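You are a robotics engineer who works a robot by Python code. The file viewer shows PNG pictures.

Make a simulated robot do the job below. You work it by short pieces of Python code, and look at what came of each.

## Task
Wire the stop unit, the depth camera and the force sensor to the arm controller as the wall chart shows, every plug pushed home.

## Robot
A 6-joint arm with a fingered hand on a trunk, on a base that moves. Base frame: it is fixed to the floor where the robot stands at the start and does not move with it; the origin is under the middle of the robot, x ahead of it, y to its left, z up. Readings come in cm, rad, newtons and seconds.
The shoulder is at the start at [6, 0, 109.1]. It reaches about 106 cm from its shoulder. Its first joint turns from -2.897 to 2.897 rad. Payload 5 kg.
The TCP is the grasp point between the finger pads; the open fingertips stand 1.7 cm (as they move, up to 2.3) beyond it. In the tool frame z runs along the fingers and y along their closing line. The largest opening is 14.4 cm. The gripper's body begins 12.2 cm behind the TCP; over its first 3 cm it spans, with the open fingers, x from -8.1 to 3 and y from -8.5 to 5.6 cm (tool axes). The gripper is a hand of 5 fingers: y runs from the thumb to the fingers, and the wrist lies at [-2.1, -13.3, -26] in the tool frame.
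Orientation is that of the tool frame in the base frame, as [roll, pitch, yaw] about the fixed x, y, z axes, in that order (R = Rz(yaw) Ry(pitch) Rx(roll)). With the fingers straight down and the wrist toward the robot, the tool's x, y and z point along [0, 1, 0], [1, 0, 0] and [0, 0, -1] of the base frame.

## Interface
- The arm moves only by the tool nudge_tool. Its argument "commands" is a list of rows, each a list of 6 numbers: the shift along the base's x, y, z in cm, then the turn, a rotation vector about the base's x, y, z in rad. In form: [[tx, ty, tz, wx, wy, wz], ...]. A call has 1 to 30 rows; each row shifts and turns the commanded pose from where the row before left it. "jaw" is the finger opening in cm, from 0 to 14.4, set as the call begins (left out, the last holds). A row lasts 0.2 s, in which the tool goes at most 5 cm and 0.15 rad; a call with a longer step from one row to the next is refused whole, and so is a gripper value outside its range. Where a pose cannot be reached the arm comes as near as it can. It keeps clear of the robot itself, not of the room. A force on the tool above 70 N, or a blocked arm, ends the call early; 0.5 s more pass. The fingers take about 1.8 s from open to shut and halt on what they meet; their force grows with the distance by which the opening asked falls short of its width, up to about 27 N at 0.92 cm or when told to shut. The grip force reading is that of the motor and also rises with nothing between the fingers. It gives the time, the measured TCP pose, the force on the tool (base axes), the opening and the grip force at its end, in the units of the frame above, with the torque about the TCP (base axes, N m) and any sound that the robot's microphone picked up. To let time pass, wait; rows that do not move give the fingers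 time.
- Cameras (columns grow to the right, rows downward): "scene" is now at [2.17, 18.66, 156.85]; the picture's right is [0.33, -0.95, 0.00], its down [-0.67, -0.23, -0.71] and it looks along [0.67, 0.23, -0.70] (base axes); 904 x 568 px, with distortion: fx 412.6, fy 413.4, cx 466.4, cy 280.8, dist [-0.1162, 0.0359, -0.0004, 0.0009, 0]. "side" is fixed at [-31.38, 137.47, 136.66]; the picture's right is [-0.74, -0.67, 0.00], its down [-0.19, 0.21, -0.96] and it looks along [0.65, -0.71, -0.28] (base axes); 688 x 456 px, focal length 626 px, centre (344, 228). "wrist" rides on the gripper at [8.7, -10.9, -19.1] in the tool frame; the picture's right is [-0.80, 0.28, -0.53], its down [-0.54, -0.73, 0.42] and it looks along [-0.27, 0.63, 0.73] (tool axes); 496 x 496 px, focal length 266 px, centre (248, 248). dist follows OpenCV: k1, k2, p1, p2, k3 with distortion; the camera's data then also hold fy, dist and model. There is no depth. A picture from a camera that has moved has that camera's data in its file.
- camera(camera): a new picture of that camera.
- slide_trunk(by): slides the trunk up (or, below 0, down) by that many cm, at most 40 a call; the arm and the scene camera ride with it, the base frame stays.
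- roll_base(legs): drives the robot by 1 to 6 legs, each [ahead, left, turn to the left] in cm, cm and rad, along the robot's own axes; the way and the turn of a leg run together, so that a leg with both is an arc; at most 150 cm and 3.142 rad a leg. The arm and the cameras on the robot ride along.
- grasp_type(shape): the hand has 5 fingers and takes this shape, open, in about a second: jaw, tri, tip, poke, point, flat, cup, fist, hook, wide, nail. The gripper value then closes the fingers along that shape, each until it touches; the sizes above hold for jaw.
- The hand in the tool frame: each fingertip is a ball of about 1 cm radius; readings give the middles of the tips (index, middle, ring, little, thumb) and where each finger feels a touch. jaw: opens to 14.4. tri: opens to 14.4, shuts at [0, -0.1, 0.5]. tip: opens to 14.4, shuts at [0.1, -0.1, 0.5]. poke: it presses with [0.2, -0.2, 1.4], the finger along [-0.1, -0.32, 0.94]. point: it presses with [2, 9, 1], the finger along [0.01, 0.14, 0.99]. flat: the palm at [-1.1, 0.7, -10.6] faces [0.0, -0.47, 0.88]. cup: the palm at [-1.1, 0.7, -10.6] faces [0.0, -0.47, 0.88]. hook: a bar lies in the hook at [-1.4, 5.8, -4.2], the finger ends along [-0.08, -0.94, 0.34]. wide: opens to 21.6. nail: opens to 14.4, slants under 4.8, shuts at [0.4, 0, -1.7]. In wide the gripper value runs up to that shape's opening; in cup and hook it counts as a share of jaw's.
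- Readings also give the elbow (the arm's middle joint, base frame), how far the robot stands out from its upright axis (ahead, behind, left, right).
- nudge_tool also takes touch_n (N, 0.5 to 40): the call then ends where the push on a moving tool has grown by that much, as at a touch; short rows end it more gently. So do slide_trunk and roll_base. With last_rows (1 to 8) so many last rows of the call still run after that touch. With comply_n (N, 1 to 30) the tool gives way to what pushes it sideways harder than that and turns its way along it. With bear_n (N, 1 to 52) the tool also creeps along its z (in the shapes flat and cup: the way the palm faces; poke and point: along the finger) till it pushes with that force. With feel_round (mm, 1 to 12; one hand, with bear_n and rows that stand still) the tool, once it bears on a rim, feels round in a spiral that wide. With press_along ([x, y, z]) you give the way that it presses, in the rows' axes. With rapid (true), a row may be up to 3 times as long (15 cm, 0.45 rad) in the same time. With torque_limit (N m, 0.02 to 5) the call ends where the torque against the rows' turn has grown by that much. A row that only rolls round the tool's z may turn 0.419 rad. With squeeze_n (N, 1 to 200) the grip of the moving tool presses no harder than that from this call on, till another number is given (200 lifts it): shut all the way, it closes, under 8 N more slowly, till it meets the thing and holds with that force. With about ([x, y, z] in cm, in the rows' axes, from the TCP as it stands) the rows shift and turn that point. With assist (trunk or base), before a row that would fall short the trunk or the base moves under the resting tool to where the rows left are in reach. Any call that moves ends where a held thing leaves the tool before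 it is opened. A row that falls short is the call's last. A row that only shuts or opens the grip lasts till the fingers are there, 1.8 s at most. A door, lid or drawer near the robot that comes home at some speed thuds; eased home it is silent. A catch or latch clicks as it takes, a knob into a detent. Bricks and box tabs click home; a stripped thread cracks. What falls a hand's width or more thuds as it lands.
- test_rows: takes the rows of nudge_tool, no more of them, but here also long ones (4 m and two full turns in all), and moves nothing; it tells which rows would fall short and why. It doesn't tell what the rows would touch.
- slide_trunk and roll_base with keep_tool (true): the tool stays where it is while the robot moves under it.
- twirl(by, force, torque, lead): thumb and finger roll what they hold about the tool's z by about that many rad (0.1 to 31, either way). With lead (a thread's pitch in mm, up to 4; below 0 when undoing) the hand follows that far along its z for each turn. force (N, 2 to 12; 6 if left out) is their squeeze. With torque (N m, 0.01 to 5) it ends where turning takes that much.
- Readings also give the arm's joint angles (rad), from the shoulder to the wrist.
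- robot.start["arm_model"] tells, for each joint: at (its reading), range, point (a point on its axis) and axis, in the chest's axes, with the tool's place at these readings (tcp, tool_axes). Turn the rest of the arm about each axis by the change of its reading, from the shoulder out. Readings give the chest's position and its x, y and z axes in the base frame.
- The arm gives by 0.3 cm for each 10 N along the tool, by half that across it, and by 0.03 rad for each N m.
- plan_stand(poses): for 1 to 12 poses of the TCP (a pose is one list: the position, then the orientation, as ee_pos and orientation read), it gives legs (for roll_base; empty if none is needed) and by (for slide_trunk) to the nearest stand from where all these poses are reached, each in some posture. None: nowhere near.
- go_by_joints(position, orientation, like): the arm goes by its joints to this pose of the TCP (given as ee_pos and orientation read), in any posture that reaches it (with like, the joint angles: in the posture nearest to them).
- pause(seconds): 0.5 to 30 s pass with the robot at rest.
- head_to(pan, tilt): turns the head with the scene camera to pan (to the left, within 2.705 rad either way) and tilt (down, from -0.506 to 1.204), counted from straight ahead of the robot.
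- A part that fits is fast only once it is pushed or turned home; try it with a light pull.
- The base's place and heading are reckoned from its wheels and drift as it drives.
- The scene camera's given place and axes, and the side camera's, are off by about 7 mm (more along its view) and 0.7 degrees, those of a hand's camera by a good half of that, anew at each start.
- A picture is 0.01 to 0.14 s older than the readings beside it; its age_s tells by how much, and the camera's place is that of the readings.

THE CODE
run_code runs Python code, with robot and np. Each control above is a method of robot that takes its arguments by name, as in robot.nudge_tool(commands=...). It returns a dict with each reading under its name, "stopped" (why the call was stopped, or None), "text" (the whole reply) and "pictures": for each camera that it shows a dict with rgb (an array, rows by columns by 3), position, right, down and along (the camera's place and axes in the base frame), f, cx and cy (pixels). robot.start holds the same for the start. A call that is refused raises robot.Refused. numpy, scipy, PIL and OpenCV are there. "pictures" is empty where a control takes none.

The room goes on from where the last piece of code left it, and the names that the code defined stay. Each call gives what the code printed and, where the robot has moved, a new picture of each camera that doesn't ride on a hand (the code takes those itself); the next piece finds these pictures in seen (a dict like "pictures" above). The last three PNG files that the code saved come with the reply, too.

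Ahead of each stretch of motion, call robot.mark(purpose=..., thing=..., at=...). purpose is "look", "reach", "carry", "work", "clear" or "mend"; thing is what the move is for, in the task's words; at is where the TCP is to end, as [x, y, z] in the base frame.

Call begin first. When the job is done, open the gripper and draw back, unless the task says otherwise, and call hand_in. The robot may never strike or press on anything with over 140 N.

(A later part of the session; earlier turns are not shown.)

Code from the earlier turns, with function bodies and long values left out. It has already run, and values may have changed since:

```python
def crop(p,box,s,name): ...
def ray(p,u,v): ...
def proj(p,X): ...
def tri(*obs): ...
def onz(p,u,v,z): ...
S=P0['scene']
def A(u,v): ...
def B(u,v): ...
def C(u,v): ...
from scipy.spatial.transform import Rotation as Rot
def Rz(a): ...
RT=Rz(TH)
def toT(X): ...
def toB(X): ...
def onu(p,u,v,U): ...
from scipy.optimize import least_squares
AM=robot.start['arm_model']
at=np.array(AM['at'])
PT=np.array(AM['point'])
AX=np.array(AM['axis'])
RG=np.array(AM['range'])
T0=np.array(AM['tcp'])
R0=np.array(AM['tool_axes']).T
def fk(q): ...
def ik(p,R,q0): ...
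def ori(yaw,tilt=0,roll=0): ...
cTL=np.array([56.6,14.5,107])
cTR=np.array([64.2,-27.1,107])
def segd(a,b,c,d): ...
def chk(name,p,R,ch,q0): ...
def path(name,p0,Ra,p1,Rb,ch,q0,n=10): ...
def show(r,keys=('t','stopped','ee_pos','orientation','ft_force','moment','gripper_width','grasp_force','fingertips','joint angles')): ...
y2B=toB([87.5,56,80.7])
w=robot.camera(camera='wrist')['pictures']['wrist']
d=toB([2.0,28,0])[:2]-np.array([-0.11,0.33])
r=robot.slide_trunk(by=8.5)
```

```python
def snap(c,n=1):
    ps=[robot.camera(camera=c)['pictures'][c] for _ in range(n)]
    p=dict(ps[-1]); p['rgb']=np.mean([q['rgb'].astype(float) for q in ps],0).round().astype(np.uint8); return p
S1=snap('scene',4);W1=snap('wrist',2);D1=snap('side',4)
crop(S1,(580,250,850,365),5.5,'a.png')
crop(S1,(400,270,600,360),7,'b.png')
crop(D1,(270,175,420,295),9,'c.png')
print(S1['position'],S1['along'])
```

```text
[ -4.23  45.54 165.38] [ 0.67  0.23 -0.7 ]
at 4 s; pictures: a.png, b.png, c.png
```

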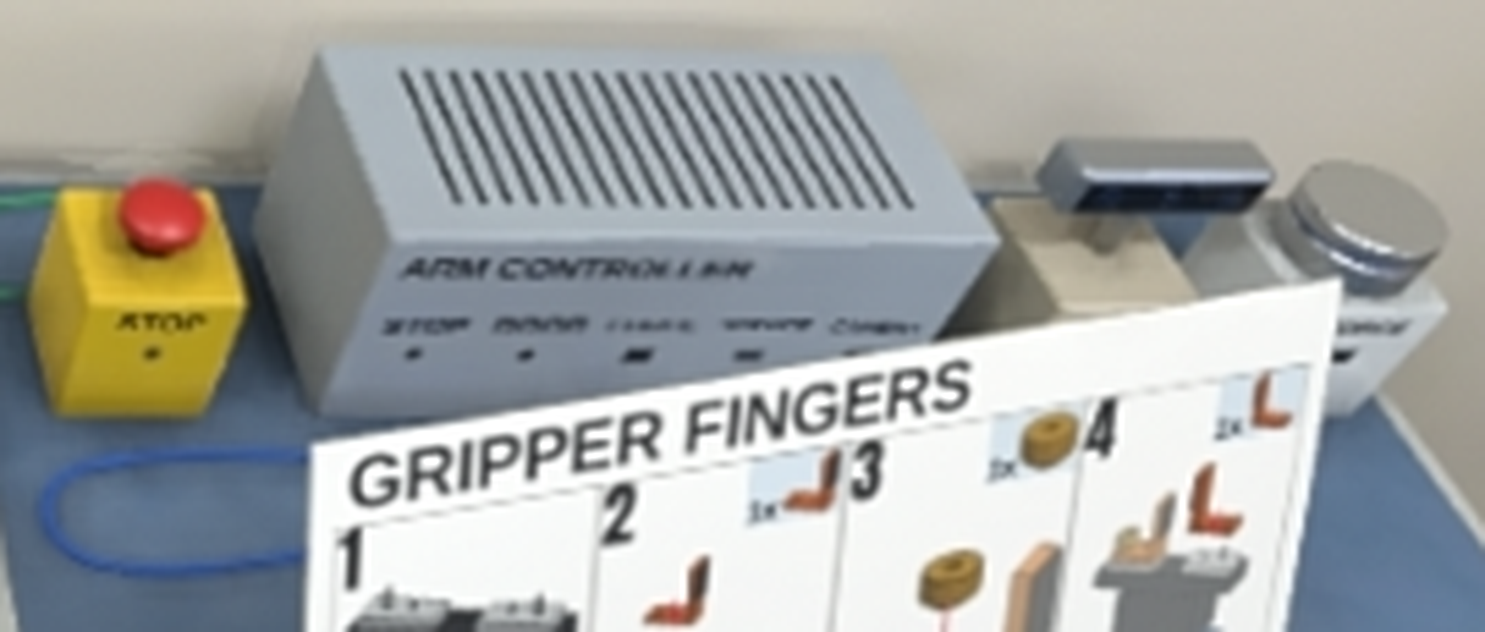

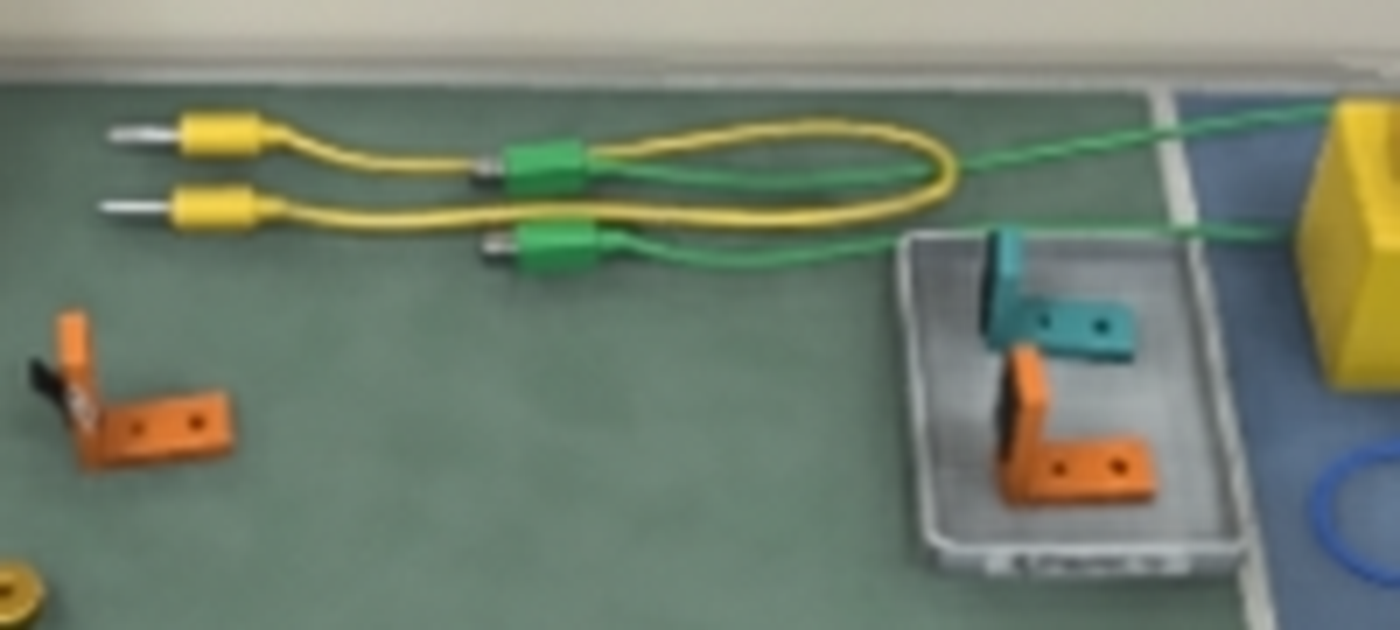

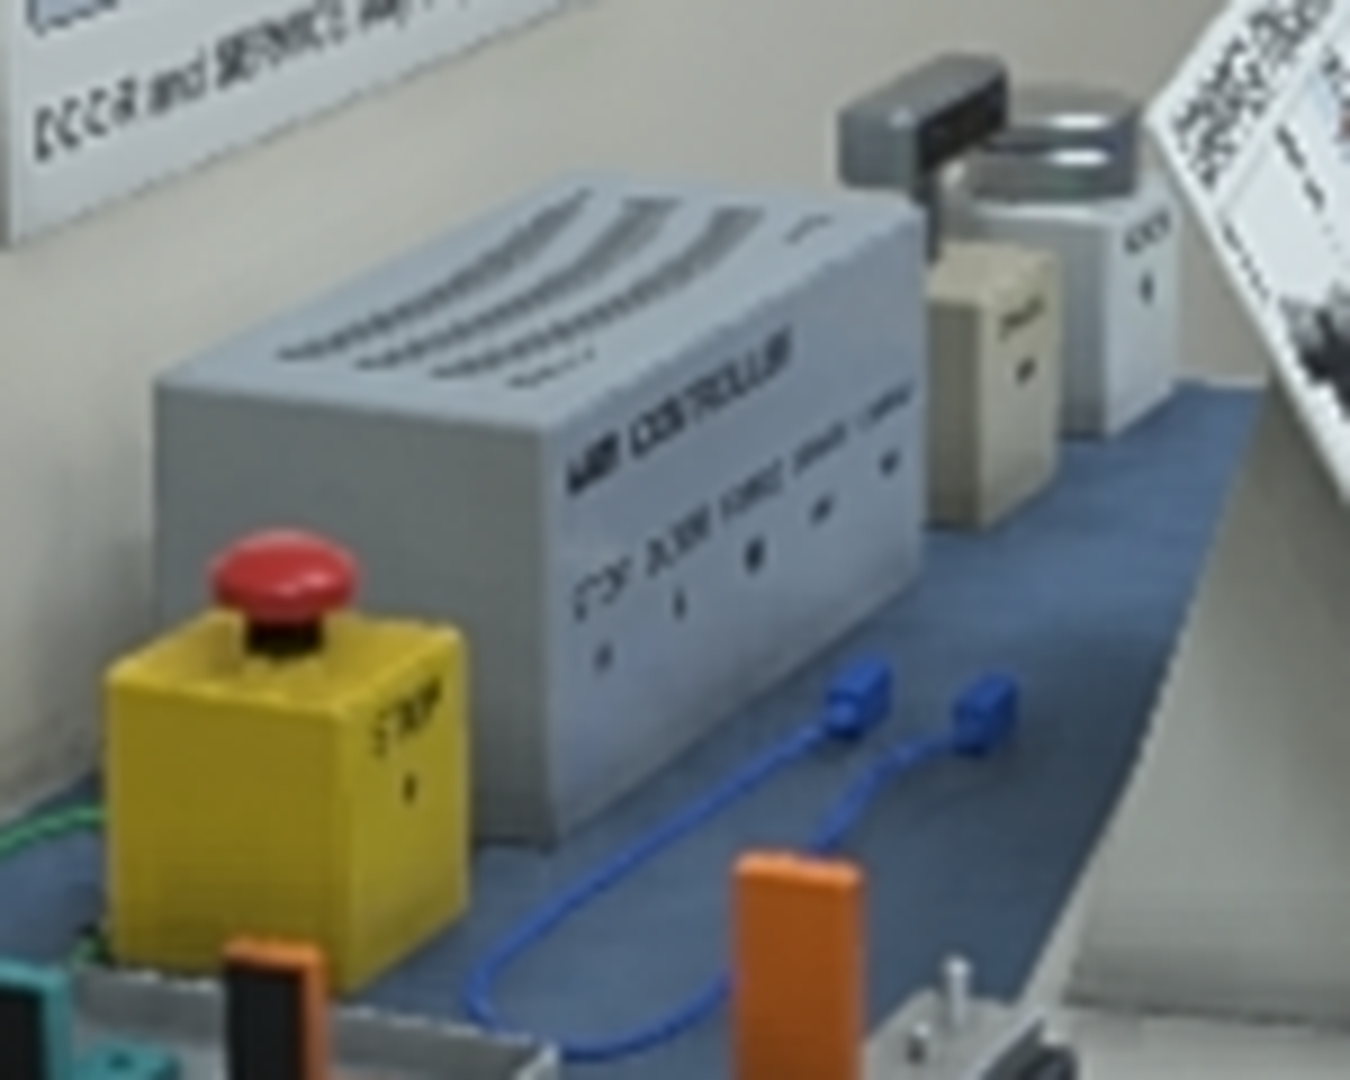

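```python
def cp(p,x0,y0,s): return lambda u,v:(p,x0+u/s-.5,y0+v/s-.5)
a1=cp(S1,580,250,5.5);b1=cp(S1,400,270,7);c1=cp(D1,270,175,9)
print('mcard TR',toT(tri((S1,373,220),(S,257,186),(D1,89,239))[0]),tri((S1,373,220),(S,257,186),(D1,89,239))[1])
print('mcard BR',toT(onz(S1,379,334,80.5)),toT(onz(S1,391,285,80)))
for k,o in {'stop':[a1(151,353),c1(410,788),A(216,366)],'cSTOP':[a1(413,353),c1(603,657)],'cDOOR':[a1(526,355),c1(680,604)],'cFORCE':[a1(638,355),c1(755,555)],'cSERV':[a1(749,355),c1(822,510)],'force':[a1(1340,356),c1(1147,289),A(1045,375)],
 'finger top':[b1(72,318),B(283,757)],'teal':[b1(1005,233),B(533,535)],'orange':[b1(1027,352),B(632,527)],'button':[a1(161,212),c1(284,570)]}.items():
    X,e=tri(*o);print(k,toT(X),e)
for k,o in {'y1tip':b1(108,135),'y1f':b1(181,135),'y1r':b1(260,134),'y2tip':b1(100,208),'y2f':b1(172,208),'y2r':b1(254,208),'g1tip':b1(472,170),'g1f':b1(505,168),'g1r':b1(586,165),'g2tip':b1(483,246),'g2f':b1(517,246),'g2r':b1(597,245),'wall':b1(700,80),'y2a':b1(213,187),'y2b':b1(213,229)}.items(): print(k,toT(onz(*o,80.7)))
print(toT(onz(*c1(860,697),80.6)),toT(onz(*c1(987,714),80.6)))
crop(D1,(360,140,500,320),6,'c.png');crop(W1,(0,0,496,496),2,'b.png')
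```

```text
mcard TR [ 90.4   68.41 106.06] [0.3, 0.33, 0.34]
mcard BR [75.62 68.02 80.5 ] [94.  67.5 80. ]
stop [79.28  9.42 85.09] [0.48, 0.16, 0.38]
cSTOP [79.83 -4.17 84.67] [0.09, 0.09]
cDOOR [79.8  -9.82 84.67] [0.15, 0.15]
cFORCE [ 79.78 -15.51  84.66] [0.13, 0.13]
cSERV [ 79.93 -21.36  84.53] [0.15, 0.15]
force [ 79.43 -51.64  85.06] [0.73, 0.28, 0.51]
finger top [77.08 59.51 86.02] [0.37, 0.37]
teal [82.83 25.12 84.83] [0.28, 0.28]
orange [75.35 25.46 86.73] [0.34, 0.34]
button [83.45  8.85 90.54] [0.14, 0.14]
y1tip [91.89 60.2  80.7 ]
y1f [91.94 57.21 80.7 ]
y1r [92.04 53.98 80.7 ]
y2tip [87.84 60.12 80.7 ]
y2f [87.89 57.24 80.7 ]
y2r [87.94 53.96 80.7 ]
g1tip [90.14 45.3  80.7 ]
g1f [90.26 43.96 80.7 ]
g1r [90.47 40.69 80.7 ]
g2tip [86.03 44.82 80.7 ]
g2f [86.05 43.48 80.7 ]
g2r [86.14 40.33 80.7 ]
wall [95.41 35.86 80.7 ]
y2a [89.05 55.69 80.7 ]
y2b [86.78 55.52 80.7 ]
[ 76.18 -15.28  80.6 ] [ 71.94 -15.36  80.6 ]
at 4 s; pictures: c.png, b.png
```

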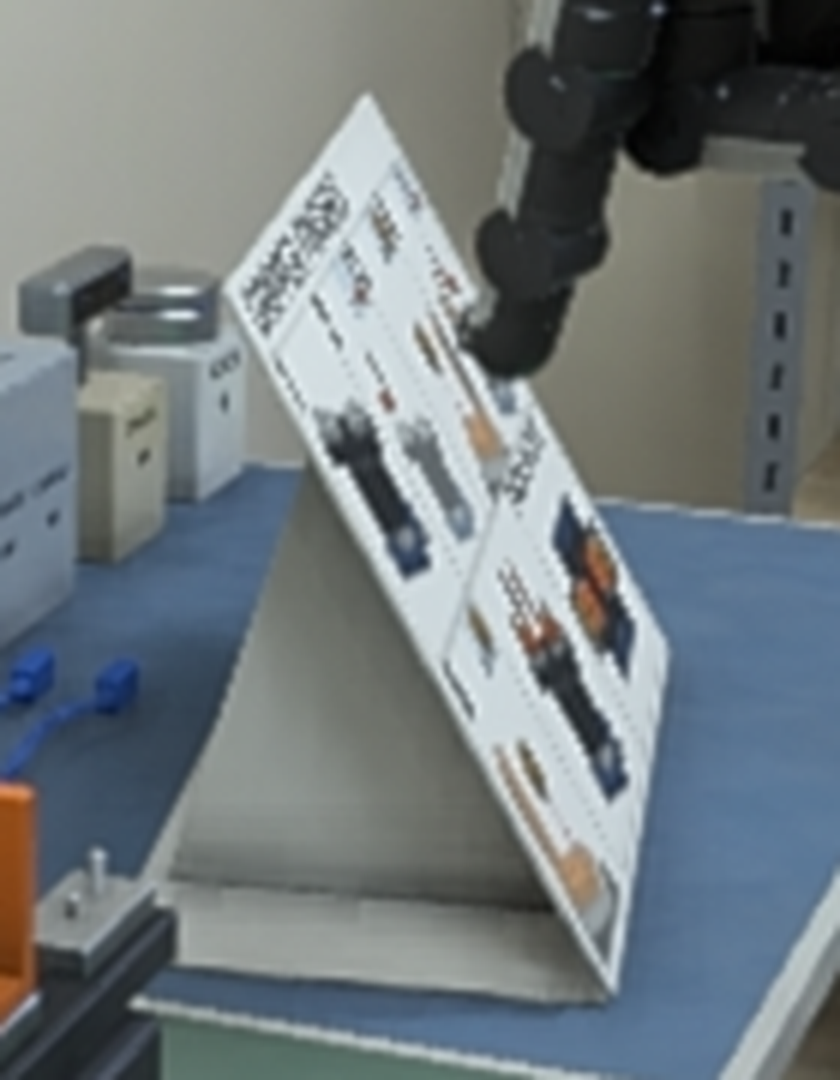

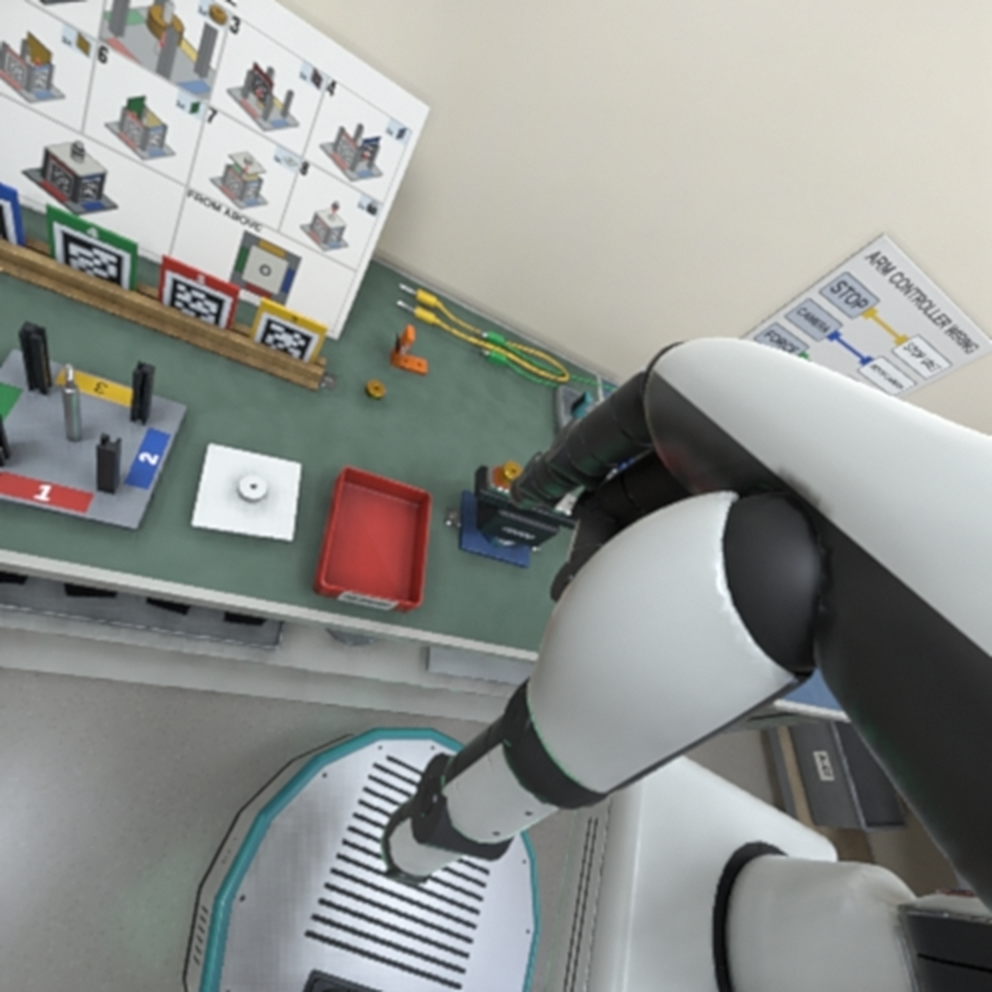

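```python
from scipy.interpolate import PchipInterpolator
from scipy.spatial.transform import Slerp
ST={'r':r}
def pose(r=None):
    r=r or ST['r']
    return toT(r['ee_pos']), RT.T@Rot.from_euler('xyz',r['orientation']).as_matrix()
def rep(r):
    ST['r']=r;p,R=pose(r)
    print('t',r['t'],'stop',r['stopped'],'TCP',p,'yaw %.1f'%np.degrees(np.arctan2(R[1,0],R[0,0])),'z',R[:,2].round(3),'F',toT(r['ft_force']),'M',toT(r['moment']),'w',r['gripper_width'],'g',r['grasp_force'])
    known={'t','ee_pos','orientation','ft_force','moment','gripper_width','grasp_force','shape','elbow','trunk travel left (down, up)','robot x, y, heading','stands out','chest position','chest axes','head pan, tilt','fingertips','joint angles'}
    print('   tips',r['fingertips'][0],r['fingertips'][4],'q',r['joint angles'],'chz',r['chest position'][2])
    for l in r['text'].split('\n'):
        if l.split(':')[0] not in known: print('   >',l)
    return r
def mkrows(wps,vmax=4.0,wmax=0.12,start=None,nmin=1):
    p0,Rs=start or pose()
    Ps=[p0]+[np.array(w[0],float) for w in wps];Rl=[Rs]
    for w in wps: Rl.append(w[1] if w[1] is not None else Rl[-1])
    Ps=np.array(Ps);Rl=Rot.from_matrix(Rl)
    L=np.maximum(np.maximum(np.linalg.norm(np.diff(Ps,axis=0),axis=1)/vmax,(Rl[1:]*Rl[:-1].inv()).magnitude()/wmax),1e-3)
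    s=np.r_[0,np.cumsum(L)];fp=PchipInterpolator(s,Ps);fr=Slerp(s,Rl)
    n=max(nmin,int(np.ceil(s[-1]))+(2 if s[-1]>2 else 0))
    while True:
        w=np.minimum(1,np.minimum(np.arange(n)+.7,n-np.arange(n)-.3)/2.0)
        t=np.clip(np.r_[0,np.cumsum(w)]/w.sum()*s[-1],0,s[-1])
        P=fp(t);Rr=fr(t)
        rows=np.c_[toB(np.diff(P,axis=0)),toB((Rr[1:]*Rr[:-1].inv()).as_rotvec())]
        if np.linalg.norm(rows[:,:3],axis=1).max()<4.9 and np.linalg.norm(rows[:,3:],axis=1).max()<0.148: break
        n+=1
    return rows.tolist()
def go(wps,vmax=4.0,wmax=0.12,test=False,nmin=1,**kw):
    rows=mkrows(wps,vmax,wmax,nmin=nmin)
    if test: print(len(rows),robot.test_rows(commands=rows)['text']);return
    assert len(rows)<=30,len(rows)
    return rep(robot.nudge_tool(commands=rows,**kw))
def mark(pur,thing,pT): robot.mark(purpose=pur,thing=thing,at=toB(pT).round(1).tolist())
wp=[([62,58,108],ori(np.pi/2)),([87.5,55.6,89],ori(np.pi/2))]
go(wp,test=True)
mark('reach','yellow stop lead plug',[87.7,55.6,79.5])
go(wp,jaw=2.6)
W2=snap('wrist',2);crop(W2,(0,0,496,496),2,'a.png')
```

```text
20 every row is in reach
fingertips at the last pose, as now bent (base frame): [[73.5, 82.1, 88.6], [66.2, 78.3, 95.8], [66.4, 76.1, 97.1], [66.7, 74.4, 97.9], [58.3, 77.2, 88.9]]
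t 9.7 stop None TCP [87.39 55.53 88.85] yaw 90.0 z [-0.01 -0.   -1.  ] F [-0.51  0.06  0.5 ] M [0.02 0.02 0.01] w 2.59 g 0.2
   tips [0.28, 2.34, -1.54] [0.27, -2.51, -1.75] q [-0.716, 1.101, 0.0, 0.932, -0.621, 0.639, 0.557] chz 117.56
   > joints allow a turn about the tool's z of: [0.524, -0.175]
at 10 s; pictures: scene, side, a.png
```

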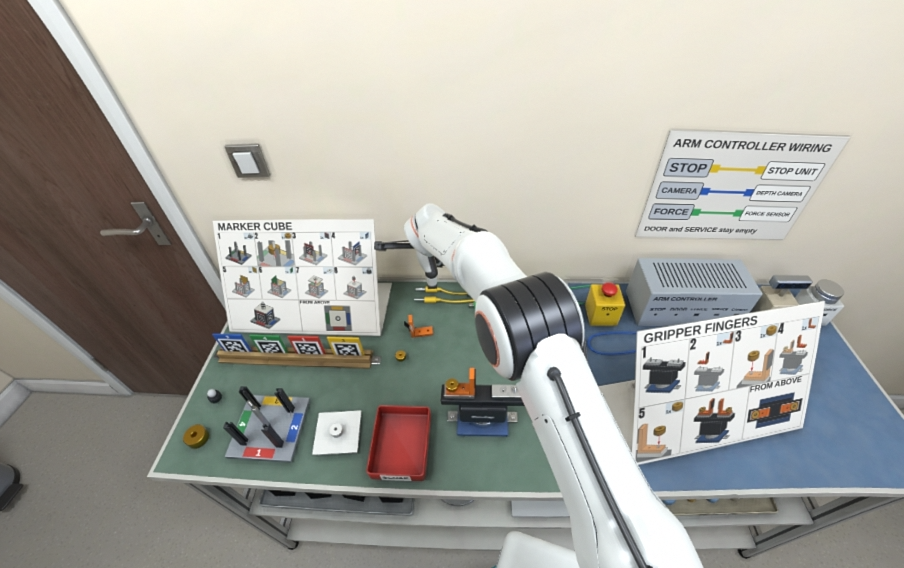

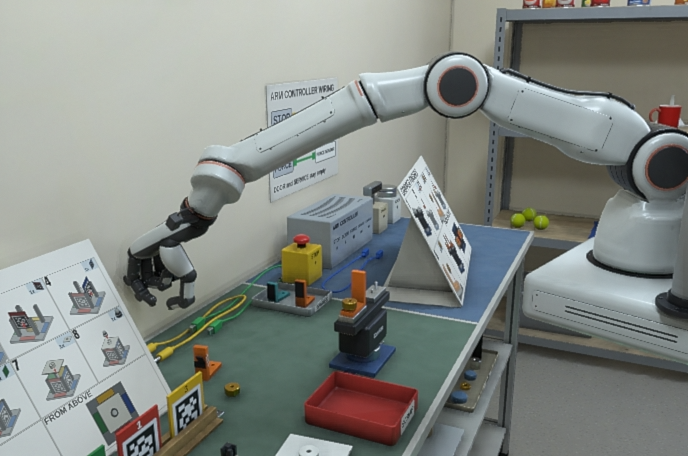

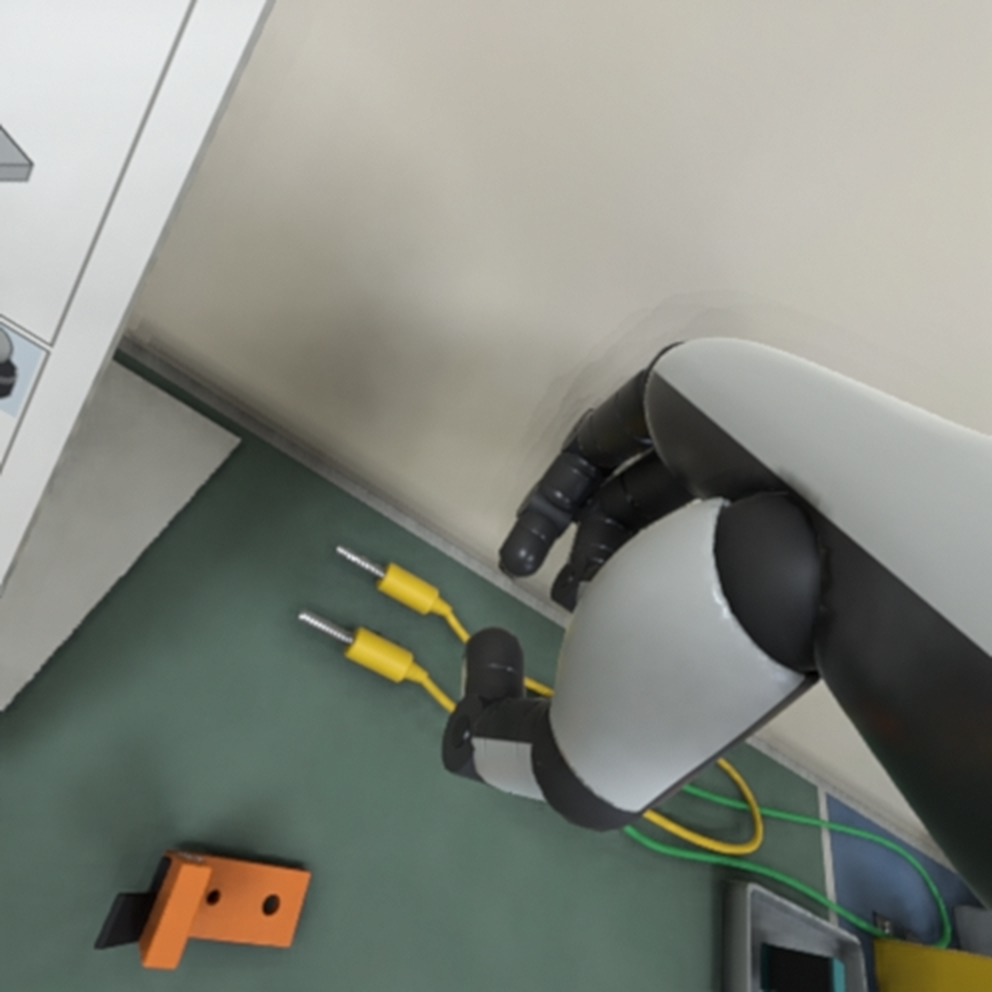

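```python
D2=snap('side',3)
crop(D2,(110,190,260,370),6,'b.png');crop(W2,(135,255,295,395),7,'a.png')
w2=cp(W2,0,0,2)
for k,o in {'y1tip':w2(337,549),'y1f':w2(384,575),'y1r':w2(433,602),'y2tip':w2(301,615),'y2f':w2(352,641),'y2r':w2(407,670)}.items(): print(k,toT(onz(*o,80.7)))
print(tri(w2(379,655),b1(213,208)),toT(tri(w2(379,655),b1(213,208))[0]))
def tool2B(pt,r=None):
    r=r or ST['r'];return np.array(r['ee_pos'])+Rot.from_euler('xyz',r['orientation']).as_matrix()@np.array(pt,float)
for i in (0,4): print((proj(W2,tool2B(ST['r']['fingertips'][i]))+.5-[135,255])*7,(proj(D2,tool2B(ST['r']['fingertips'][i]))+.5-[110,190])*6)
```

```text
y1tip [90.39 61.9  80.7 ]
y1f [90.48 58.9  80.7 ]
y1r [90.59 55.59 80.7 ]
y2tip [86.27 61.75 80.7 ]
y2f [86.34 58.82 80.7 ]
y2r [86.38 55.44 80.7 ]
(array([65.47, 80.38, 80.69]), [1.01, 1.01]) [87.04 56.32 80.69]
[873.86 161.19] [267.31 677.34]
[770.53 508.78] [391.7  695.81]
at 10 s; pictures: b.png, a.png
```

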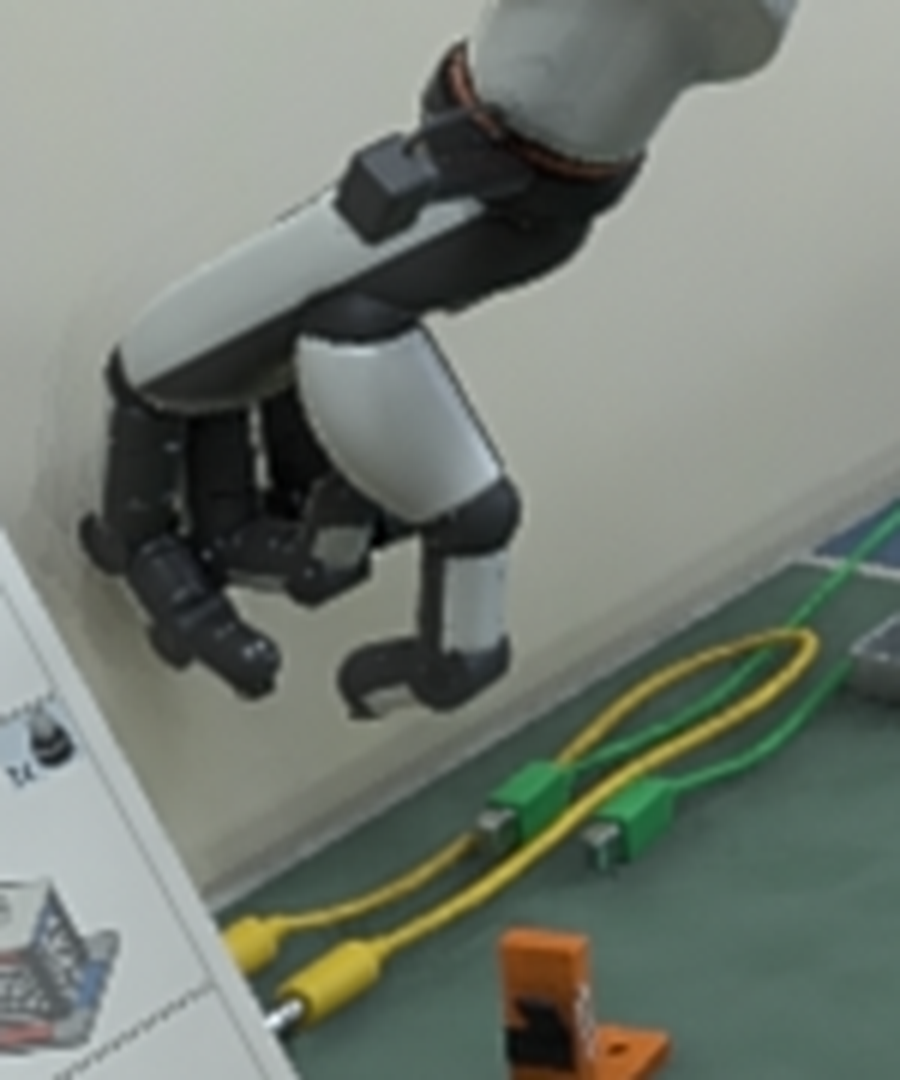

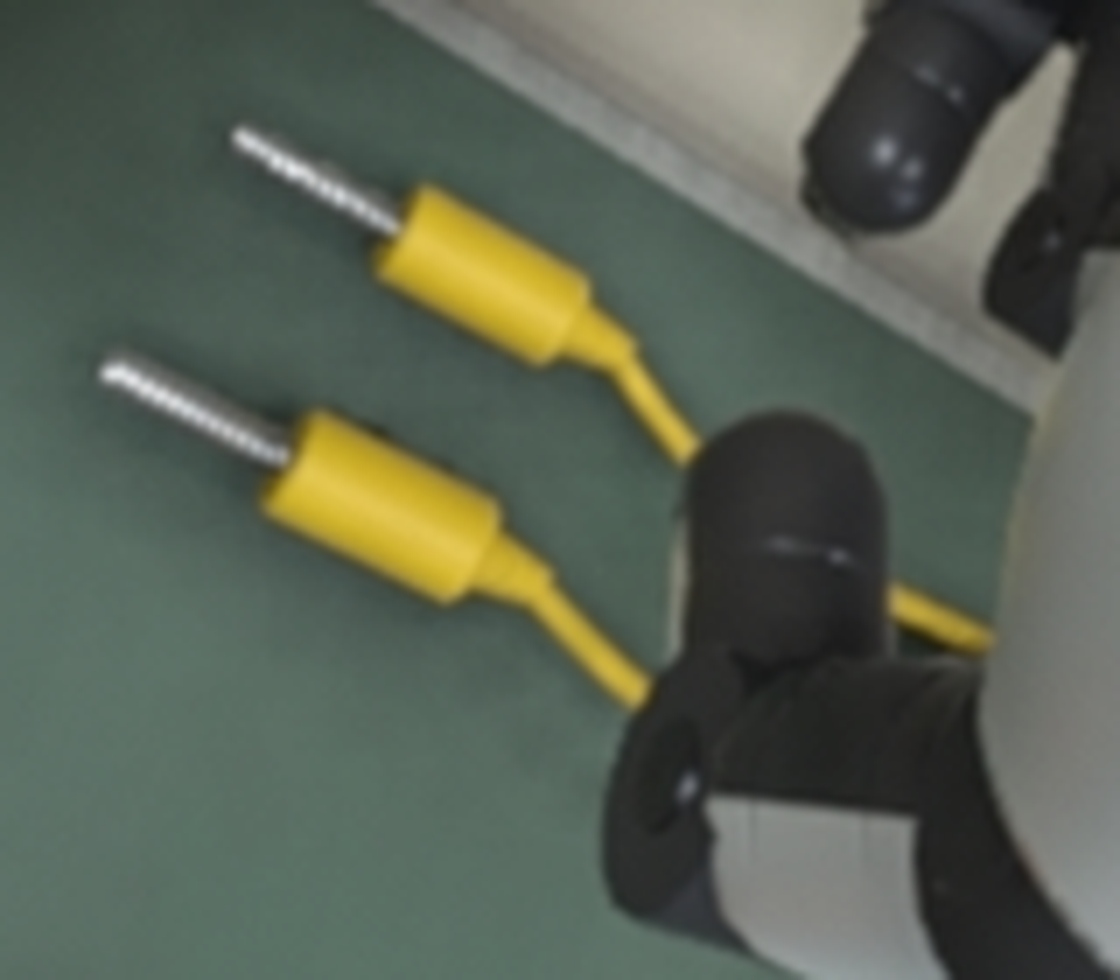

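```python
w1=cp(W1,0,0,2);w2z=cp(W2,135,255,7)
for a,b in [(w1(425,316),w2z(382,507)),(w1(428,297),w2z(484,277))]:
    X,e=tri(a,b);print(toT(X),e)
PIN=np.array([0.3,-0.08,-1.65])
def at_(p,R,pt=PIN): return (np.array(p,float)-R@pt,R)
Ry=ori(np.pi/2,10)
mark('reach','yellow stop lead plug',at_([86.5,56.7,80.9],Ry)[0])
go([at_([86.5,56.7,83.6],Ry)],vmax=2.5,wmax=.07)
W3=snap('wrist',2);crop(W3,(165,225,325,365),7,'a.png')
```

```text
[86.23 57.61 81.17] [0.29, 0.29]
[89.91 57.82 81.9 ] [0.24, 0.24]
t 11.1 stop None TCP [86.79 56.89 82.39] yaw 90.2 z [ 0.    0.18 -0.98] F [-0.57  0.18  0.3 ] M [0.02 0.03 0.02] w 2.59 g 0.1
   tips [0.28, 2.34, -1.54] [0.27, -2.51, -1.75] q [-0.674, 1.157, 0.0, 1.03, -0.346, 0.346, 0.546] chz 117.56
   > joints allow a turn about the tool's z of: [0.698, 0.0]
at 11 s; pictures: scene, side, a.png
```

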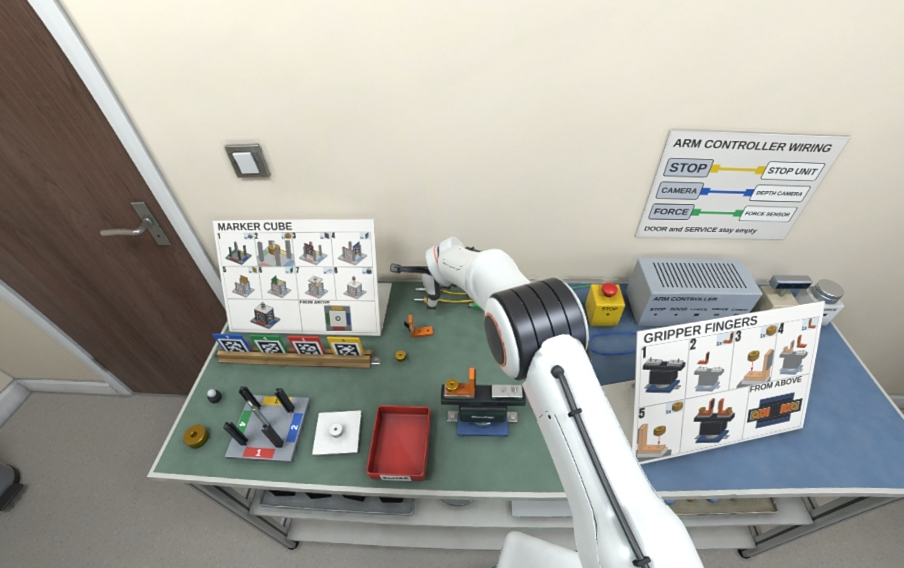

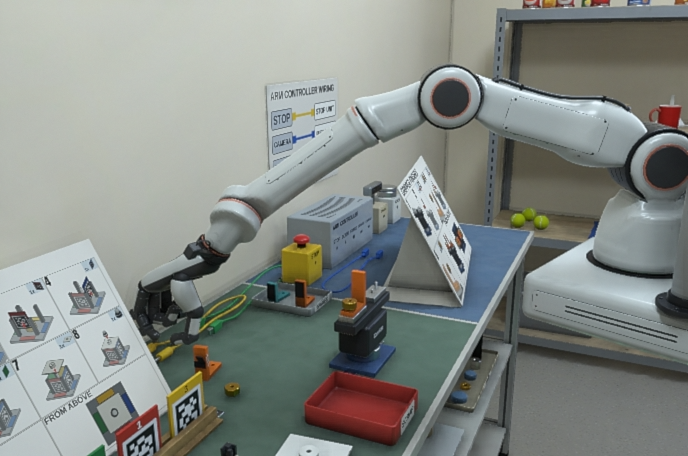

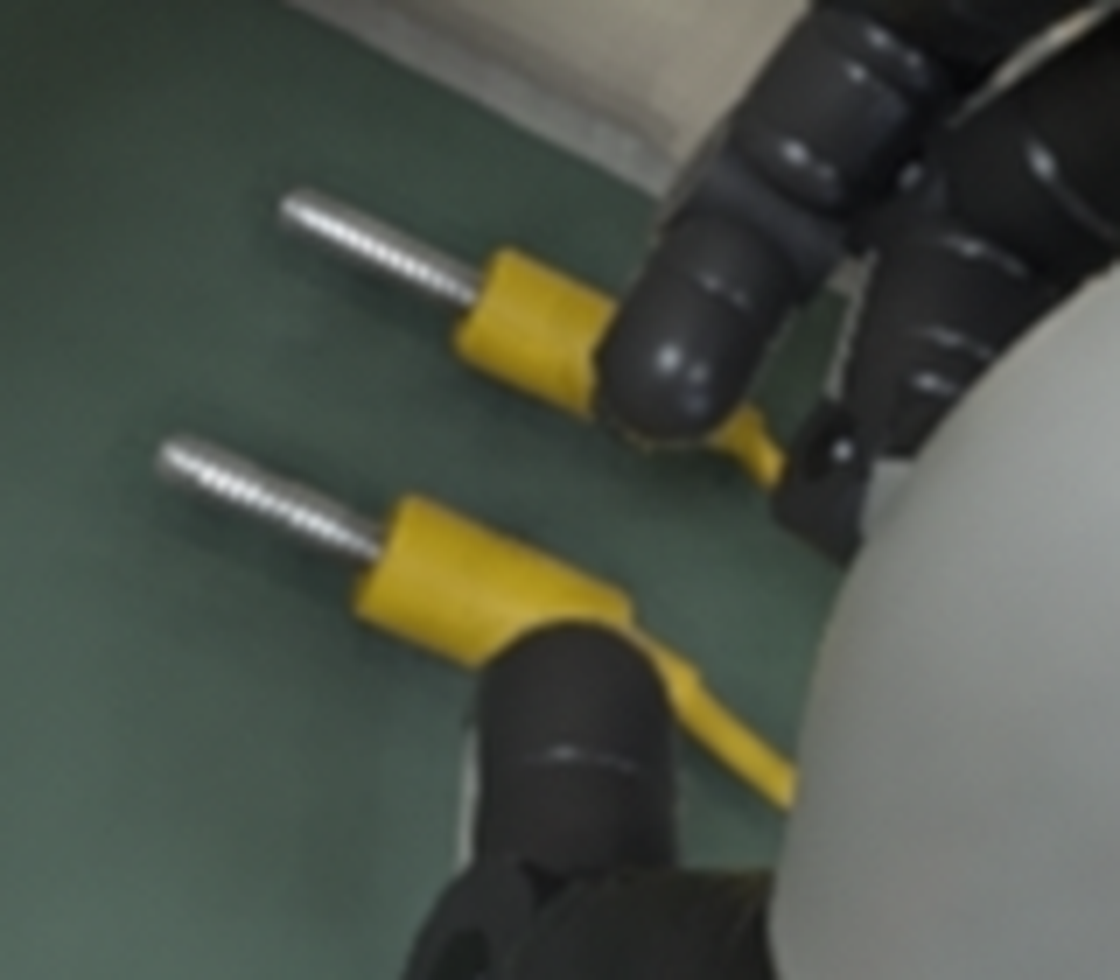

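```python
w3=cp(W3,165,225,7)
for k,o in {'y2tip':[w2z(103,365),w3(160,452)],'y2f':[w2z(290,460),w3(385,553)],'y1tip':[w2z(234,134),w3(281,203)],'y1f':[w2z(402,228),w3(482,297)]}.items():
    X,e=tri(*o);print(k,toT(X),e,[toT(onz(*q,80.85)) for q in o])
print('matback',toT(onz(*w3(470,105),80)),'rim',toT(onz(*w3(490,68),80)),toT(onz(*w3(510,45),80)),toT(onz(*w2z(700,215),80)),toT(onz(*w2z(720,165),80)))
d2=cp(D2,110,190,6)
pW=np.array([87.39,55.53,88.85])
def onv(p,u,v,V):
    o,d=ray(p,u,v); o=toT(o);d=toT(d); return o+d*(V-o[1])/d[1]
for k,(u,v,x) in {'itip':(250,667,.3),'DIP':(185,620,.5),'PIP':(130,535,.9),'PIPback':(80,530,.9),'MCP':(135,385,1.2),'MCPback':(107,370,1.2),'ttip':(372,680,.3),'tIP':(465,665,.3),'tIPback':(510,660,.3),'tIPlow':(450,712,.3),'tMCPback':(520,505,.5),'nail':(357,718,.3),'inail':(262,698,.3),'midlow':(315,604,-1.3)}.items():
    print(k,onv(*d2(u,v),55.53+x)-pW)
```

```text
y2tip [85.92 61.9  81.76] [0.04, 0.04] [array([86.21, 61.84, 80.85]), array([86.38, 61.86, 80.85])]
y2f [85.97 58.95 81.86] [0.06, 0.06] [array([86.29, 58.8 , 80.85]), array([86.49, 58.74, 80.85])]
y1tip [89.88 62.   81.81] [0.03, 0.03] [array([90.35, 61.94, 80.85]), array([90.55, 61.98, 80.85])]
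y1f [89.86 59.07 82.03] [0.05, 0.05] [array([90.43, 58.89, 80.85]), array([90.68, 58.86, 80.85])]
matback [94.39 60.09 80.  ] rim [95.26 60.05 80.  ] [95.9  59.91 80.  ] [94.13 53.87 80.  ] [95.29 53.86 80.  ]
itip [2.99 0.3  1.77]
DIP [5.27 0.5  3.05]
PIP [6.79 0.9  5.79]
PIPback [8.83 0.9  5.64]
MCP [ 5.68  1.2  10.98]
MCPback [ 6.75  1.2  11.32]
ttip [-1.8   0.3   2.17]
tIP [-5.42  0.3   3.3 ]
tIPback [-7.13  0.3   3.75]
tIPlow [-4.72  0.3   1.63]
tMCPback [-8.07  0.5   8.93]
nail [-1.09  0.3   0.78]
inail [2.62 0.3  0.79]
midlow [ 1.6  -1.3   3.53]
at 11 s; pictures: none, as the robot has not moved
```

```python
D3=snap('side',3);crop(D3,(125,295,225,375),11,'b.png')
for i in (0,4): print((proj(D3,tool2B(ST['r']['fingertips'][i]))+.5-[125,295])*11)
def sh(o,du,dv): return (o[0],o[1]+du,o[2]+dv)
for k,o in {'y2c':[sh(d2(331,981),3.1,2.2),w2z(382,507)],'y2f':[sh(d2(297,1008),3.1,2.2),w3(385,553)]}.items():
    X,e=tri(*o);print(k,toT(X),e)
```

```text
[341.91 462.54]
[571.37 503.16]
y2c [86.33 57.21 80.81] [0.01, 0.01]
y2f [86.56 58.66 80.55] [0.08, 0.08]
at 11 s; pictures: b.png
```

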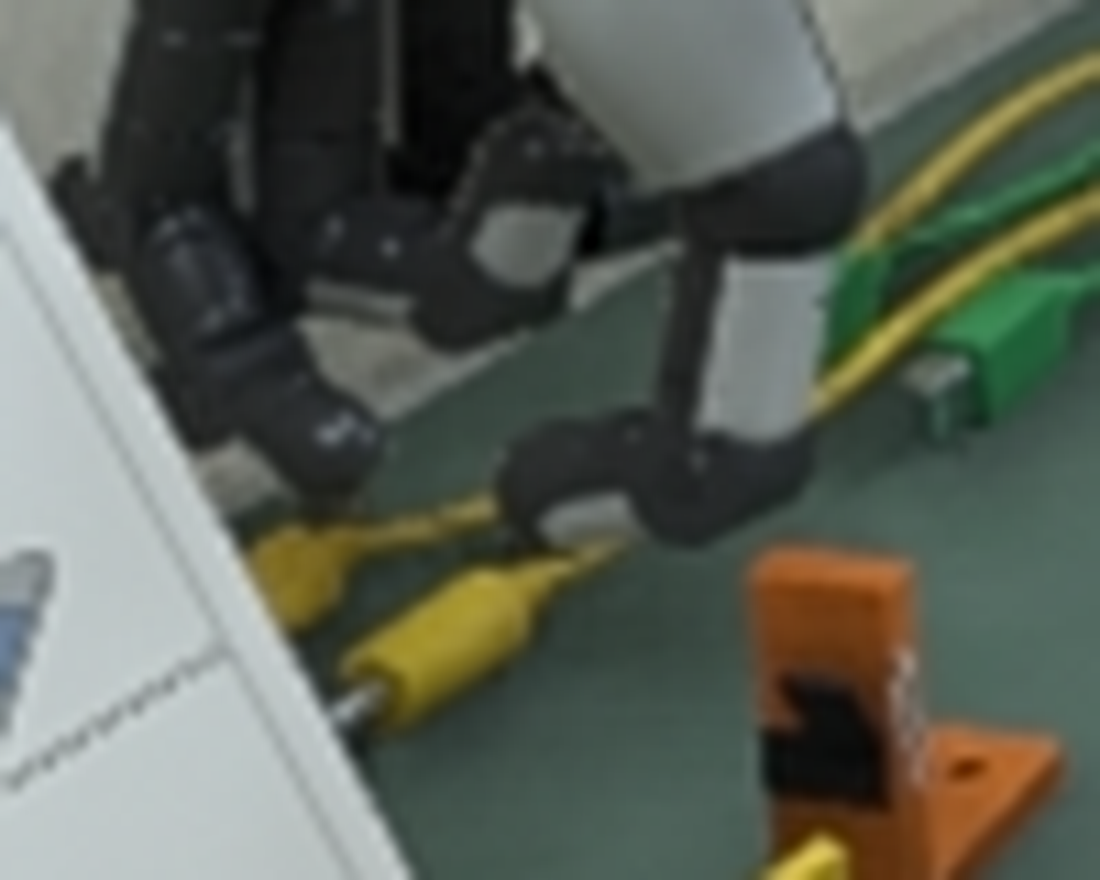

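```python
for k,(u,v,z) in {'base BR':(310,871,80.8),'base FR':(293,947,80.8),'base BL':(168,852,80.8),'top BR':(211,867,86),'top BL':(176,863,86),'top FL':(143,964,86)}.items(): print(k,toT(onz(*w2(u,v),z)))
crop(W3,(0,0,496,496),2,'a.png')
```

```text
base BR [76.95 55.97 80.8 ]
base FR [74.54 55.36 80.8 ]
base BL [75.9  61.49 80.8 ]
top BR [76.08 60.63 86.  ]
top BL [75.88 61.65 86.  ]
top FL [73.56 61.04 86.  ]
at 11 s; pictures: a.png
```

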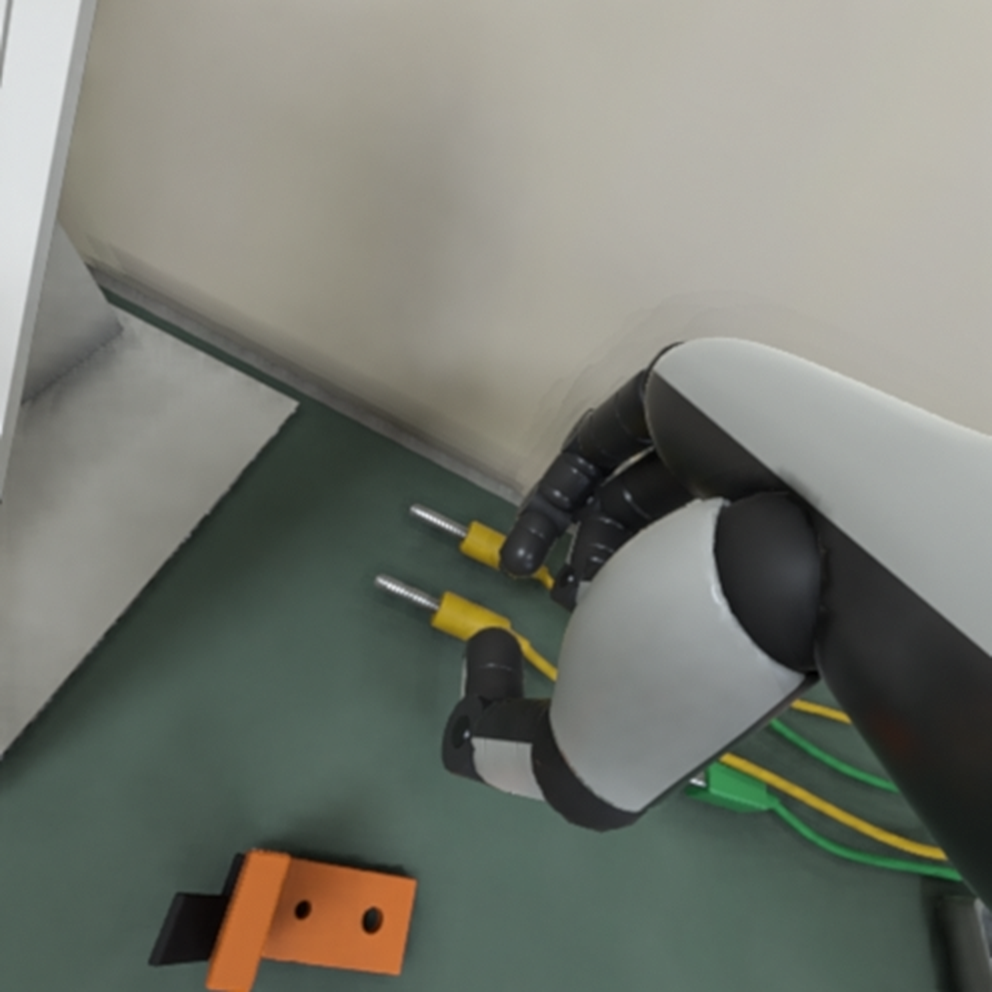

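```python
p,R=pose()
go([at_([86.05,56.8,82.2],R),at_([85.1,56.8,81.3],R),at_([85.05,56.8,80.5],R)],vmax=.45,touch_n=3)
W4=snap('wrist',2);crop(W4,(165,225,325,365),7,'a.png')
```

```text
t 13.2 stop stopped in row 8: the force on the tool changed by as much as was asked; the commanded pose now lies on the row's line, as far along as the tool got TCP [86.12 56.66 80.31] yaw 90.2 z [ 0.    0.18 -0.98] F [-0.88 -0.13  1.2 ] M [-0.03 -0.1  -0.02] w 2.61 g 0.0
   tips [0.28, 2.34, -1.54] [0.27, -2.51, -1.75] q [-0.675, 1.175, 0.0, 1.052, -0.38, 0.298, 0.607] chz 117.55
   > touch: [[-0.26, 4.77, -2.6], -, -, -, -]
   > joints allow a turn about the tool's z of: [0.698, 0.0]
   > stopped in row 8: the force on the tool changed by as much as was asked; the commanded pose now lies on the row's line, as far along as the tool got
at 13 s; pictures: scene, side, a.png
```

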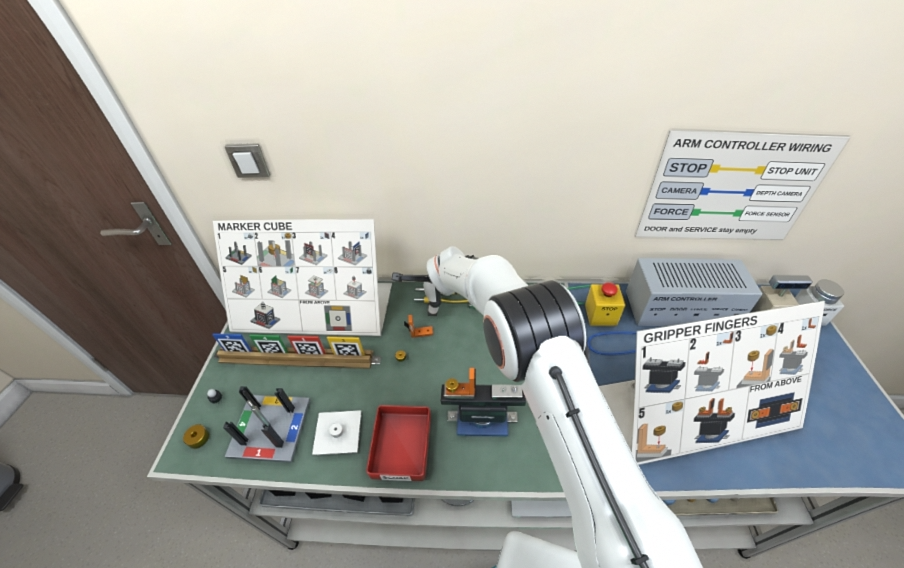

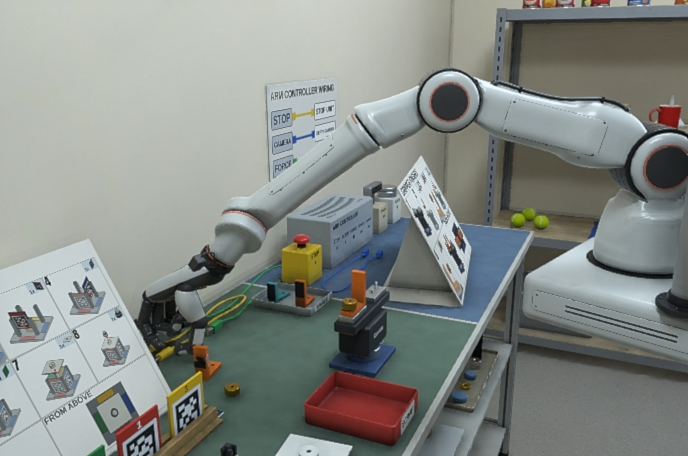

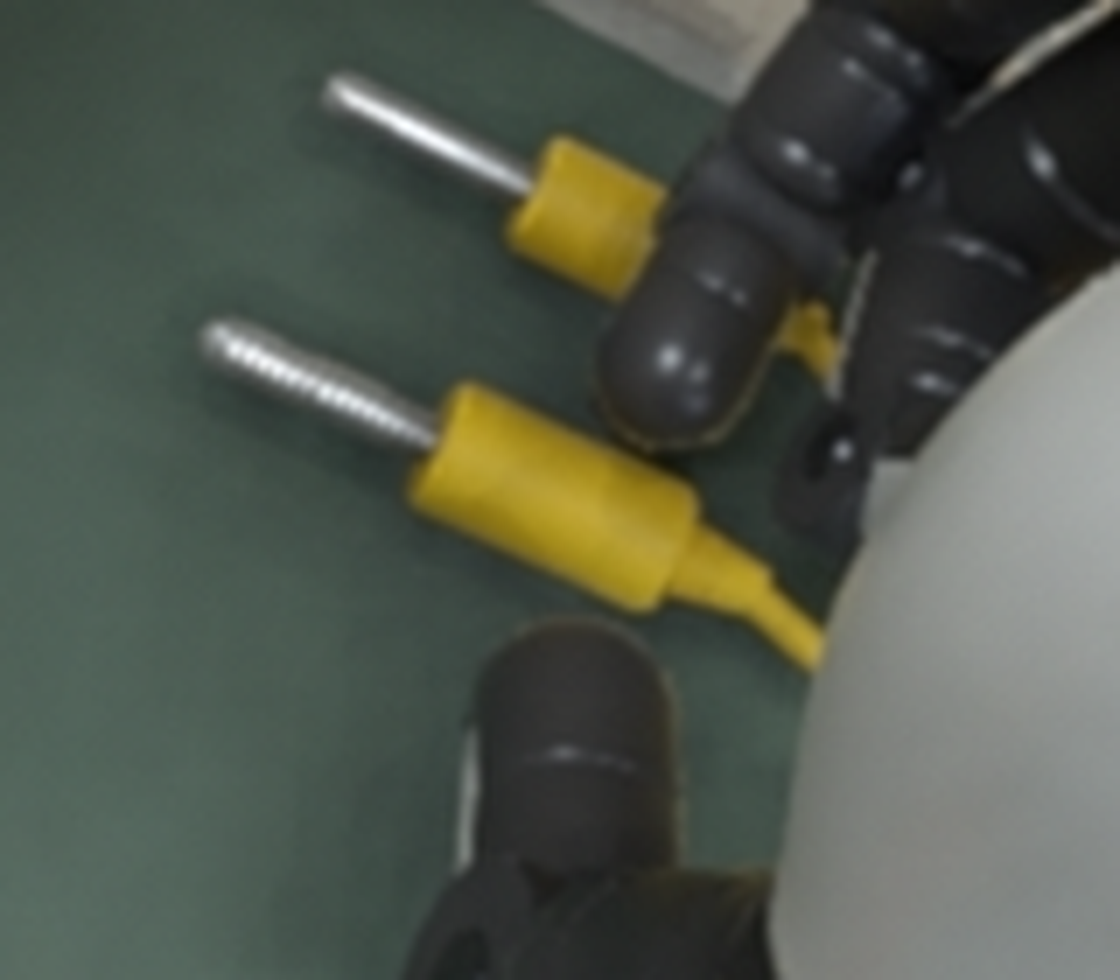

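```python
w4=cp(W4,165,225,7)
for k,o in {'y2tip':[w2z(103,365),w3(160,452),w4(203,335)],'y2f':[w2z(290,460),w3(385,553),w4(440,440)],'y2r':[w2z(476,556),w4(678,552)],'y1tip':[w4(325,90)],'y1f':[w4(537,190)]}.items():
    if len(o)>1: X,e=tri(*o);print(k,toT(X),e)
    print(k,[toT(onz(*q,81.8)) for q in o])
print(toT(tool2B([-0.26,4.77,-2.6])),toT(tool2B(ST['r']['fingertips'][0])),toT(tool2B(ST['r']['fingertips'][4])))
D4=snap('side',3);crop(D4,(125,295,225,375),11,'b.png')
```

```text
y2tip [86.09 61.88 81.28] [0.03, 0.08, 0.06]
y2tip [array([85.88, 61.93, 81.8 ]), array([85.92, 61.87, 81.8 ]), array([85.74, 61.9 , 81.8 ])]
y2f [86.11 58.89 81.47] [0.05, 0.08, 0.04]
y2f [array([85.96, 58.99, 81.8 ]), array([86.03, 58.88, 81.8 ]), array([85.88, 58.95, 81.8 ])]
y2r [86.12 55.76 81.51] [0.02, 0.02]
y2r [array([86.02, 55.87, 81.8 ]), array([85.96, 55.83, 81.8 ])]
y1tip [array([89.62, 61.99, 81.8 ])]
y1f [array([89.77, 59.02, 81.8 ])]
[90.89 55.96 82.84] [88.46 56.68 81.88] [83.61 56.62 82.07]
at 13 s; pictures: b.png
```

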